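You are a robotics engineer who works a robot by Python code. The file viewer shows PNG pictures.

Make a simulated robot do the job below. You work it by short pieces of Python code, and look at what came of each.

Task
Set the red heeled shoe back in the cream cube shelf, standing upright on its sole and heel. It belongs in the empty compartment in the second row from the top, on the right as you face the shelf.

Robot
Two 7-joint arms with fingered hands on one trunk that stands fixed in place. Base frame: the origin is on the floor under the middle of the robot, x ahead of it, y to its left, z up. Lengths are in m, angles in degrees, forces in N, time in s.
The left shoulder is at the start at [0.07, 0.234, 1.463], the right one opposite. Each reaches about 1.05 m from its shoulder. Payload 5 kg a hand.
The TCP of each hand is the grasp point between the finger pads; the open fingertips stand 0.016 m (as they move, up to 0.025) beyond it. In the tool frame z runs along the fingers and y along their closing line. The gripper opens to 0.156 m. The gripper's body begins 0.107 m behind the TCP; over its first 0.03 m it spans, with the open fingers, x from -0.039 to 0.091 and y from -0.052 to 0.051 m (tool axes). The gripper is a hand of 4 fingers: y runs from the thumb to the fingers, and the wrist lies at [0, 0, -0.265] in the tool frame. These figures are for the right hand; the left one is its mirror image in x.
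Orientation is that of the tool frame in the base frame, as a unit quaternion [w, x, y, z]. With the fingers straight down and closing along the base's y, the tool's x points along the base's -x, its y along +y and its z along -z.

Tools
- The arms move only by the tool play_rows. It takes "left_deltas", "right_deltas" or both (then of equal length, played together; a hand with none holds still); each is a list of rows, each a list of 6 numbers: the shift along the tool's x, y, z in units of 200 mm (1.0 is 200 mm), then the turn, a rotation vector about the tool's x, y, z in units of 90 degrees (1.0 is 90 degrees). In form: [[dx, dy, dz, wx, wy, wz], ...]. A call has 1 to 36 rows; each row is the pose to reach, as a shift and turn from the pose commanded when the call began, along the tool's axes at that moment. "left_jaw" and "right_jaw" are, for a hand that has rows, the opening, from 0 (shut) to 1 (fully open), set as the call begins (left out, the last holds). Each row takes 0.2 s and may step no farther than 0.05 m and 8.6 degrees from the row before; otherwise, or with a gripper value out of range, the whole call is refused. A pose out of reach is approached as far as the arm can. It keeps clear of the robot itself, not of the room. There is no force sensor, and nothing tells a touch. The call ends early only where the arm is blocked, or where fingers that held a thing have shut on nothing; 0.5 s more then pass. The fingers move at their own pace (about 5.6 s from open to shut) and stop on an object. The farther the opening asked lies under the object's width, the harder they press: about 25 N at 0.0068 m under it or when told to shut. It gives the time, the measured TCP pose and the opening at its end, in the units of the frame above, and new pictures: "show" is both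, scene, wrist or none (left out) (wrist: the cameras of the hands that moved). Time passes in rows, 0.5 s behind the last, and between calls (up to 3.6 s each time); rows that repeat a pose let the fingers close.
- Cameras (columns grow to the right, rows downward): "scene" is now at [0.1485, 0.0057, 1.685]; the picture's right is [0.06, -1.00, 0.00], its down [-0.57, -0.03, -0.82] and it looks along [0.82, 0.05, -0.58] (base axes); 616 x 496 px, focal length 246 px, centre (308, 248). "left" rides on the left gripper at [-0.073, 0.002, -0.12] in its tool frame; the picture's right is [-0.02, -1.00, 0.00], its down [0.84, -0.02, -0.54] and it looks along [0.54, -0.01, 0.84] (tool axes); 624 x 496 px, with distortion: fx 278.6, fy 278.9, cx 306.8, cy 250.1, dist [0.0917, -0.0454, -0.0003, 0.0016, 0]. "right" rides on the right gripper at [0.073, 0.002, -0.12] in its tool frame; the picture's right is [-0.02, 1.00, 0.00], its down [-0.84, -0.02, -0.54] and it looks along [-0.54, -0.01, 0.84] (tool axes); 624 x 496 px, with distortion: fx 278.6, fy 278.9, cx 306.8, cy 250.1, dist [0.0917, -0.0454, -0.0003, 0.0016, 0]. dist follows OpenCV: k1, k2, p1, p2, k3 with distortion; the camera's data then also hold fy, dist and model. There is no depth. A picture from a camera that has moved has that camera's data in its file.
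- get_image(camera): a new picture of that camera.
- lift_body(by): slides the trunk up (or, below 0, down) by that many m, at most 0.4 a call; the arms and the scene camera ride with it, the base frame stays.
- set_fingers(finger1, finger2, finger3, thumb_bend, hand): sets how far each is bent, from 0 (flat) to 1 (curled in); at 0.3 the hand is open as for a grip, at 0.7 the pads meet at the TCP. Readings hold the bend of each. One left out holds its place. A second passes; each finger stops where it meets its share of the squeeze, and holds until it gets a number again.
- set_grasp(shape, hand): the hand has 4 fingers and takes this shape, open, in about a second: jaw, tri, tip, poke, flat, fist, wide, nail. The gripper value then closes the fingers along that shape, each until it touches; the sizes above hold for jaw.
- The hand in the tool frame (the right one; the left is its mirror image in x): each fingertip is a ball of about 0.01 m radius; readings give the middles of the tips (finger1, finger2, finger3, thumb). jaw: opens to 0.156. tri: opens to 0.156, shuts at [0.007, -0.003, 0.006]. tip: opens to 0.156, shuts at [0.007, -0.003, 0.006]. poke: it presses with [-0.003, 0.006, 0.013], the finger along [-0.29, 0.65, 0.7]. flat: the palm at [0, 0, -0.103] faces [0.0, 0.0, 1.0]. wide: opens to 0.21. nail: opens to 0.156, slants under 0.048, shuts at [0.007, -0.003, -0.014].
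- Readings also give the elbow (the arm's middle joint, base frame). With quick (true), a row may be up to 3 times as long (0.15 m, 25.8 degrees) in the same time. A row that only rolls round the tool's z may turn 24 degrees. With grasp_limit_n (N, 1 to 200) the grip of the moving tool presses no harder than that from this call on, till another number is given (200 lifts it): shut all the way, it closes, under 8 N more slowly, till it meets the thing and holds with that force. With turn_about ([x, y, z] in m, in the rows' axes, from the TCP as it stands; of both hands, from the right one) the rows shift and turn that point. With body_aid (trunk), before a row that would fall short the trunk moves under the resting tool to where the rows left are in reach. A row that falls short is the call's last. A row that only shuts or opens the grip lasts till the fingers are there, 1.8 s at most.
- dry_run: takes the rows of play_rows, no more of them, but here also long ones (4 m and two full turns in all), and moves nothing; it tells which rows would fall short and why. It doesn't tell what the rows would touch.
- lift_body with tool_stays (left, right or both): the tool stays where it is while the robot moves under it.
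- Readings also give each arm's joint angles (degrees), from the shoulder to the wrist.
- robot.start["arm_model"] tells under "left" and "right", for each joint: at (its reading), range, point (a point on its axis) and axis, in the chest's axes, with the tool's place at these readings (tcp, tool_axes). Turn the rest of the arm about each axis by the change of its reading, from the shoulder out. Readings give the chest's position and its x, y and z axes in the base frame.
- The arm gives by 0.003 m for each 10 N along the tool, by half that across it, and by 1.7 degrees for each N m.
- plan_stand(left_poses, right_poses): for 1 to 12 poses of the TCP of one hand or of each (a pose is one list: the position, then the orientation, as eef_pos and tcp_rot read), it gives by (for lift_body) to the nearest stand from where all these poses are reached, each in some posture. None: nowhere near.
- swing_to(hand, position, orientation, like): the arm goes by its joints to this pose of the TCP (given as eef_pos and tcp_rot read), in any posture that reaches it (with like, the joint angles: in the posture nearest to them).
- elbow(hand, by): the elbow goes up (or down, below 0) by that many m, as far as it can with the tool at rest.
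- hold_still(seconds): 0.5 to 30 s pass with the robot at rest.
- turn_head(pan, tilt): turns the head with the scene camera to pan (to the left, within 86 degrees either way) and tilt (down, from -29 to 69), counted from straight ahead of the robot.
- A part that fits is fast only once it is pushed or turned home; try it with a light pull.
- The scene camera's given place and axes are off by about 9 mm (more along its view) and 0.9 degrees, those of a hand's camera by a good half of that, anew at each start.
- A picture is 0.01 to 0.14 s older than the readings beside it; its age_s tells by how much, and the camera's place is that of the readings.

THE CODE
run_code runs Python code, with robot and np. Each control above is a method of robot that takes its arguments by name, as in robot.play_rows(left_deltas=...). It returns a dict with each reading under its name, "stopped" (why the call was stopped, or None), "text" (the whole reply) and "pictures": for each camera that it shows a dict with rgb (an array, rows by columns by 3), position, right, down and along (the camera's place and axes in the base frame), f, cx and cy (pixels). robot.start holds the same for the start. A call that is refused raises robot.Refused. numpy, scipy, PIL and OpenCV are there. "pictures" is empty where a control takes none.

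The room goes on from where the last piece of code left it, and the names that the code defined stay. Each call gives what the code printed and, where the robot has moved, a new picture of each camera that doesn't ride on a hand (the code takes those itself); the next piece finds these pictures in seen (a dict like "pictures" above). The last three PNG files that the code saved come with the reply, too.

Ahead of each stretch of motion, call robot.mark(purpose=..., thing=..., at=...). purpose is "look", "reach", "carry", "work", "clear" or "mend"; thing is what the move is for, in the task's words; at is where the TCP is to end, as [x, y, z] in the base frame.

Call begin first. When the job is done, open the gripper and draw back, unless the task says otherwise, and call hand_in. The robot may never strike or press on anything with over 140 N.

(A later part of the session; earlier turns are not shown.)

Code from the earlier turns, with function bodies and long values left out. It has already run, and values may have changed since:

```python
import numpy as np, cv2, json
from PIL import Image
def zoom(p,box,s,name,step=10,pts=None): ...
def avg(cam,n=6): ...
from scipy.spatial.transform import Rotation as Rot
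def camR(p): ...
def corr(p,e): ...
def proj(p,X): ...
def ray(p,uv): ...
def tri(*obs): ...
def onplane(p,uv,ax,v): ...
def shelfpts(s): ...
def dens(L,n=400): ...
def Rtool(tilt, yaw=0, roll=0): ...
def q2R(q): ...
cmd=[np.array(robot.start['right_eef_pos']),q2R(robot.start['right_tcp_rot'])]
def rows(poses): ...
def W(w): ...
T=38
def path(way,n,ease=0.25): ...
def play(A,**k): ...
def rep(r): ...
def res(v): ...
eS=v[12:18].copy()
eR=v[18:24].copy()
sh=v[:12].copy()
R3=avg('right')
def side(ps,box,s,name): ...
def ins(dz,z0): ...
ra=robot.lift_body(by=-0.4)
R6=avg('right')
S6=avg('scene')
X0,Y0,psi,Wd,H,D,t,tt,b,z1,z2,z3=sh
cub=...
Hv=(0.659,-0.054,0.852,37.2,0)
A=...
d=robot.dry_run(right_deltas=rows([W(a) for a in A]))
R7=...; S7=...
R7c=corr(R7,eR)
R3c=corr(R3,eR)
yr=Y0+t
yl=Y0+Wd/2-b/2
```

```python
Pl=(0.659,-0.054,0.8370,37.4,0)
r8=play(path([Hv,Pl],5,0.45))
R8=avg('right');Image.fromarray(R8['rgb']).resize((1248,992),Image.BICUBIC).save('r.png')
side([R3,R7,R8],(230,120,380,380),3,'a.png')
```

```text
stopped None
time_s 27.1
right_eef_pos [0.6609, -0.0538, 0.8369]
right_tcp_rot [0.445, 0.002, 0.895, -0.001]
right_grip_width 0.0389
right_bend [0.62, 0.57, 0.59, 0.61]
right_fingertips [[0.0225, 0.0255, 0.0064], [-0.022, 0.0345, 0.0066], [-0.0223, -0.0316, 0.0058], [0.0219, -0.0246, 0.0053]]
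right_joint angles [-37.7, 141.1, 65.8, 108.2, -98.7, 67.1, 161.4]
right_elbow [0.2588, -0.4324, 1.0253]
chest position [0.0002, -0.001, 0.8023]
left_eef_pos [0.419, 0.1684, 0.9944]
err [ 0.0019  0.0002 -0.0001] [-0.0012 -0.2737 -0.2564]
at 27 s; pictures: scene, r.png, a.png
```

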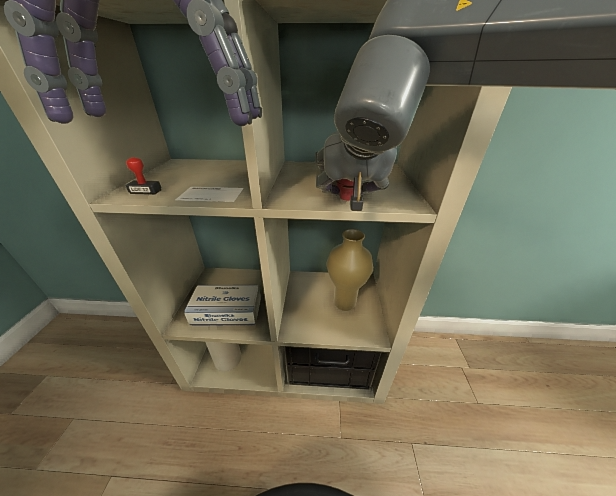

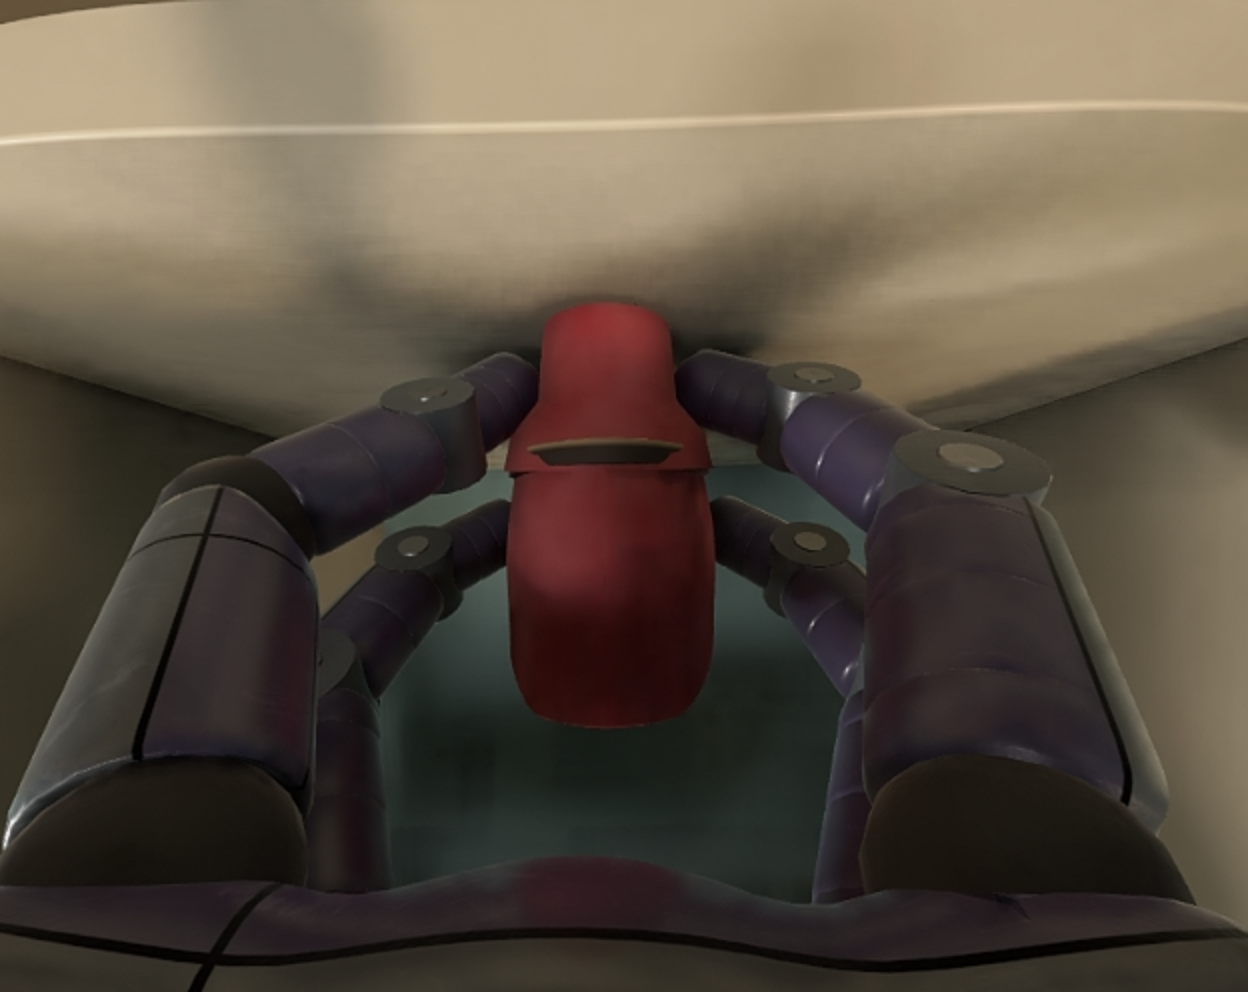

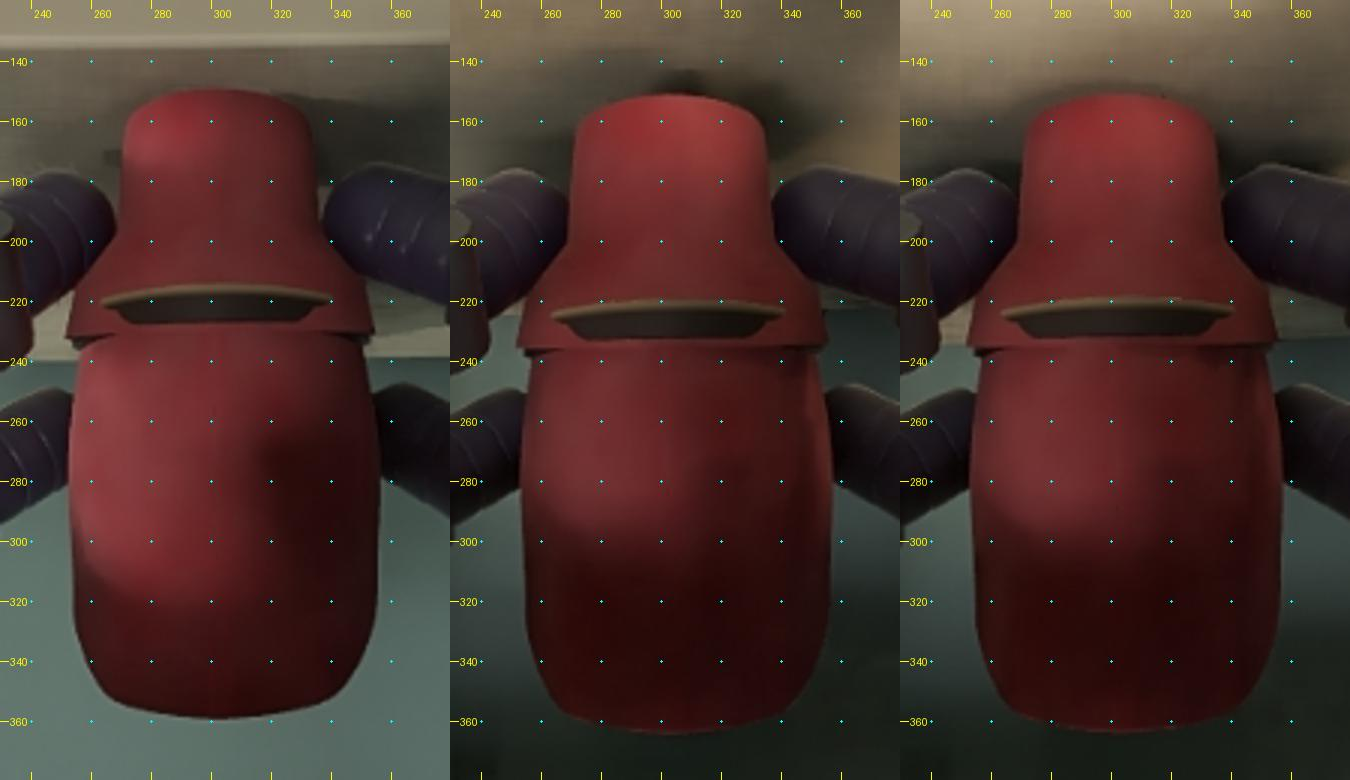

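```python
E=(0.46,-0.15,0.885,T,20)
A=path([Pl,(0.575,-0.058,0.85,37.4,1),E],12,0.35)
d=robot.dry_run(right_deltas=rows([W(a) for a in A]));print(d['text'])
robot.mark(purpose='clear',thing='red heeled shoe',at=list(E[:3]))
r9=play([Pl],right_jaw=0.56)
R9=avg('right',3)
side([R8,R9],(200,120,410,380),3,'a.png')
if 'every row' in d['text'] and r9['right_grip_width']>0.075:
    r10=play(A)
    R10=avg('right');S10=avg('scene');Image.fromarray(R10['rgb'][::-1,::-1]).resize((1248,992),Image.BICUBIC).save('r.png')
    zoom(S10,(250,100,450,240),6,'b.png',20)
```

```text
every row is in reach
right fingertips at the last pose, as now bent (base frame): [[0.445, -0.128, 0.863], [0.468, -0.111, 0.897], [0.49, -0.173, 0.897], [0.462, -0.176, 0.863]]
stopped None
time_s 28.6
right_eef_pos [0.6609, -0.0538, 0.8365]
right_tcp_rot [0.442, 0.003, 0.897, -0.001]
right_grip_width 0.0868
right_bend [0.48, 0.47, 0.47, 0.48]
right_fingertips [[0.0228, 0.053, 0.0066], [-0.0218, 0.0532, 0.0055], [-0.0222, -0.0536, 0.006], [0.022, -0.0536, 0.0063]]
right_joint angles [-37.8, 141.1, 65.9, 107.9, -98.1, 67.2, 160.9]
right_elbow [0.2606, -0.4298, 1.0235]
chest position [0.0002, -0.001, 0.8023]
left_eef_pos [0.419, 0.1684, 0.9943]
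err [ 0.0019  0.0002 -0.0005] [ 0.0496  0.1361 -0.359 ]
stopped None
time_s 31.4
right_eef_pos [0.4606, -0.1495, 0.8835]
right_tcp_rot [0.435, -0.155, 0.884, 0.078]
right_grip_width 0.0874
right_bend [0.48, 0.47, 0.47, 0.48]
right_fingertips [[0.0228, 0.053, 0.0066], [-0.0218, 0.0528, 0.0058], [-0.0222, -0.0536, 0.006], [0.022, -0.0536, 0.0063]]
right_joint angles [-23.3, 97.9, 72.1, 134.7, -79.8, 74.6, 128.1]
right_elbow [0.1096, -0.5769, 0.8711]
chest position [0.0001, -0.0014, 0.8026]
left_eef_pos [0.4189, 0.1679, 0.9945]
err [ 0.0006  0.0005 -0.0015] [ 0.3122 -0.3468 -0.0243]
at 31 s; pictures: scene, a.png, r.png, b.png
```

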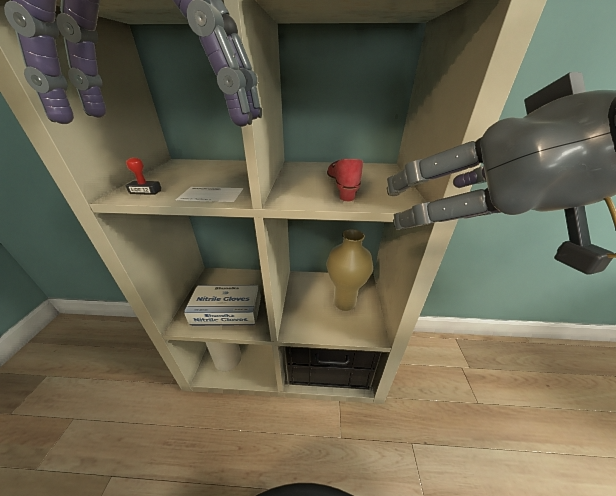

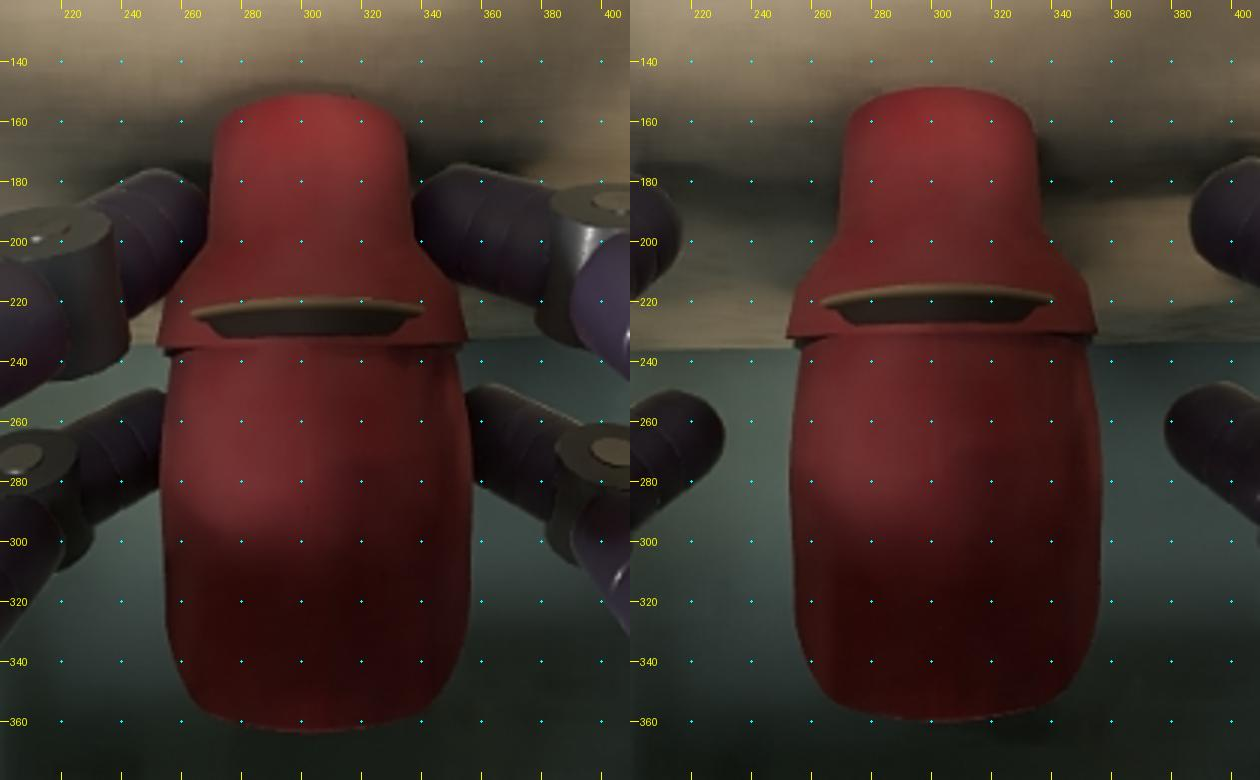

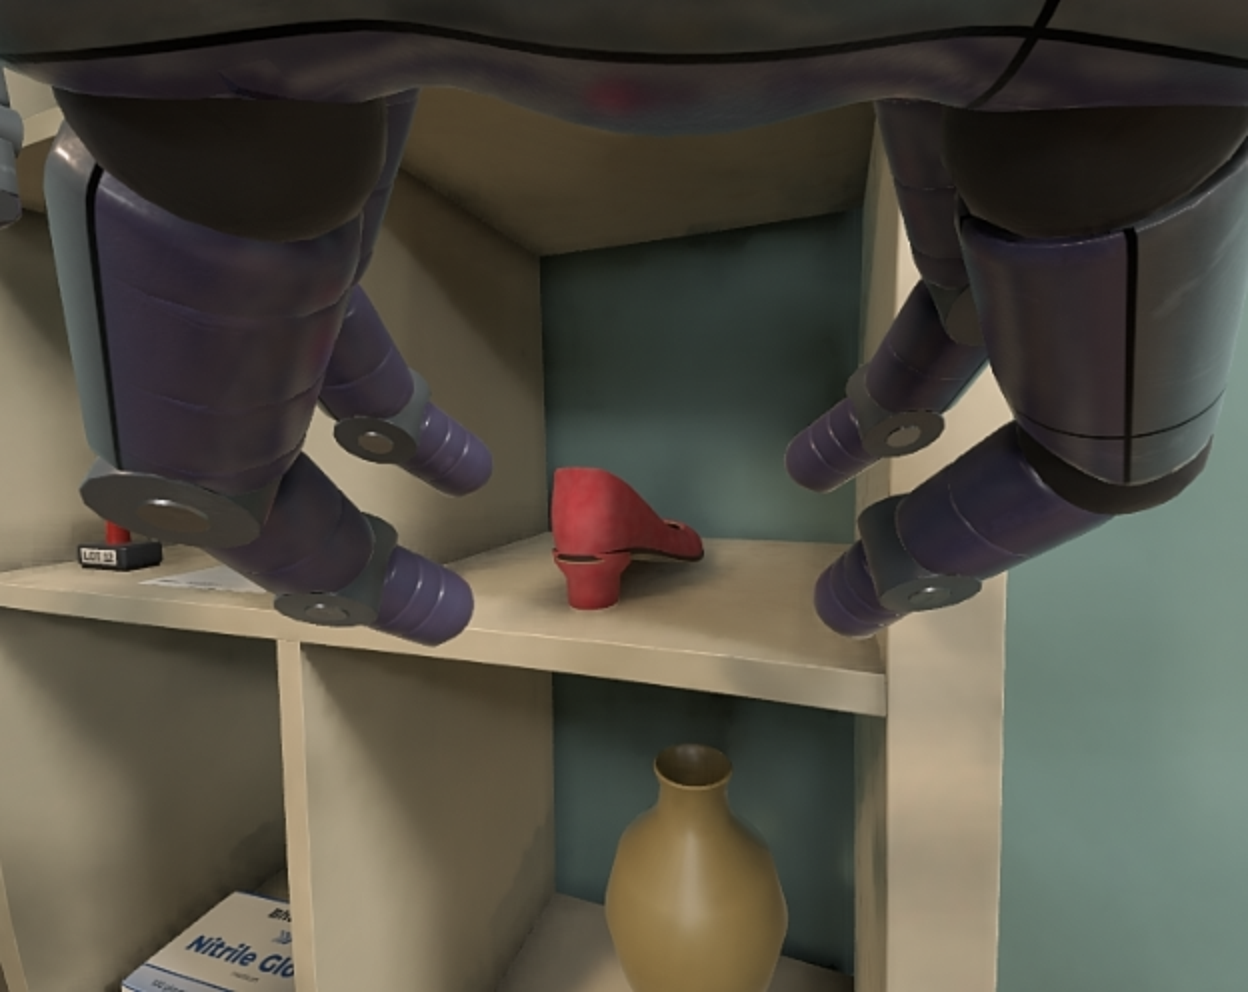

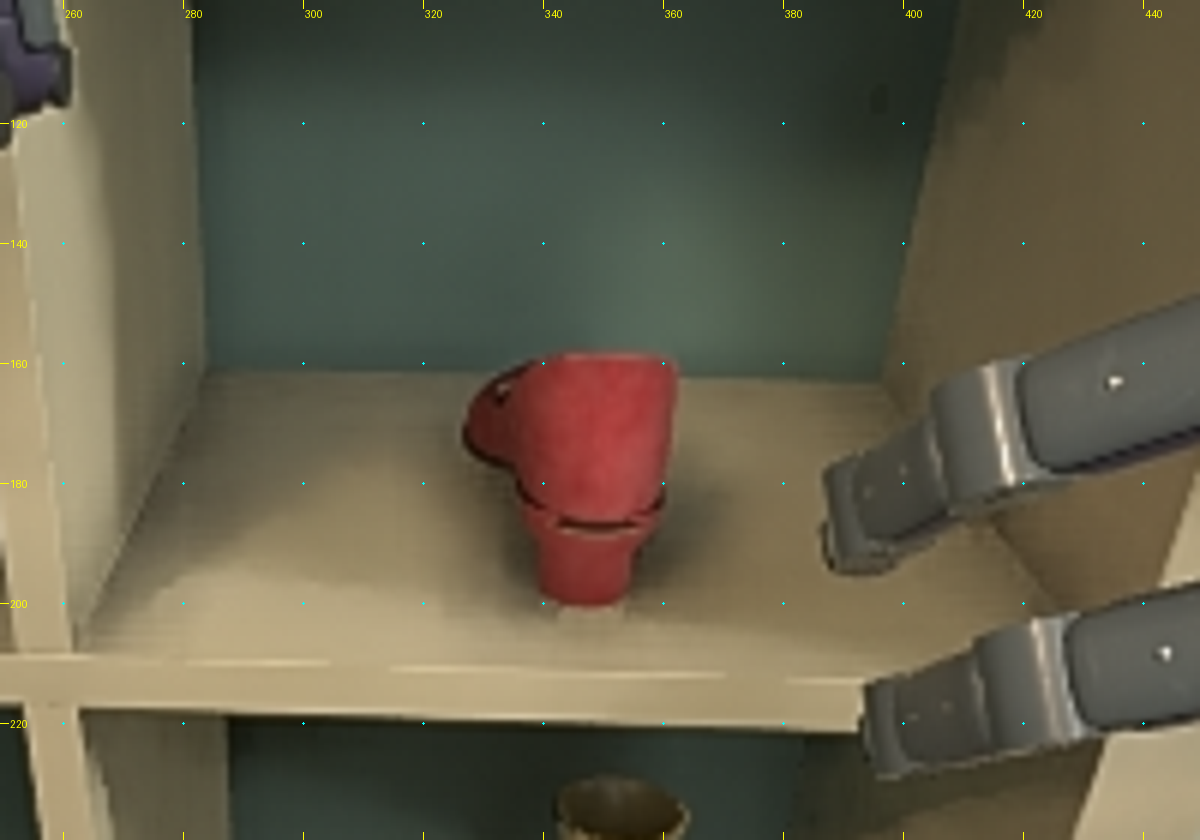

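Request:
hand_in()

```text
Handed in.
```

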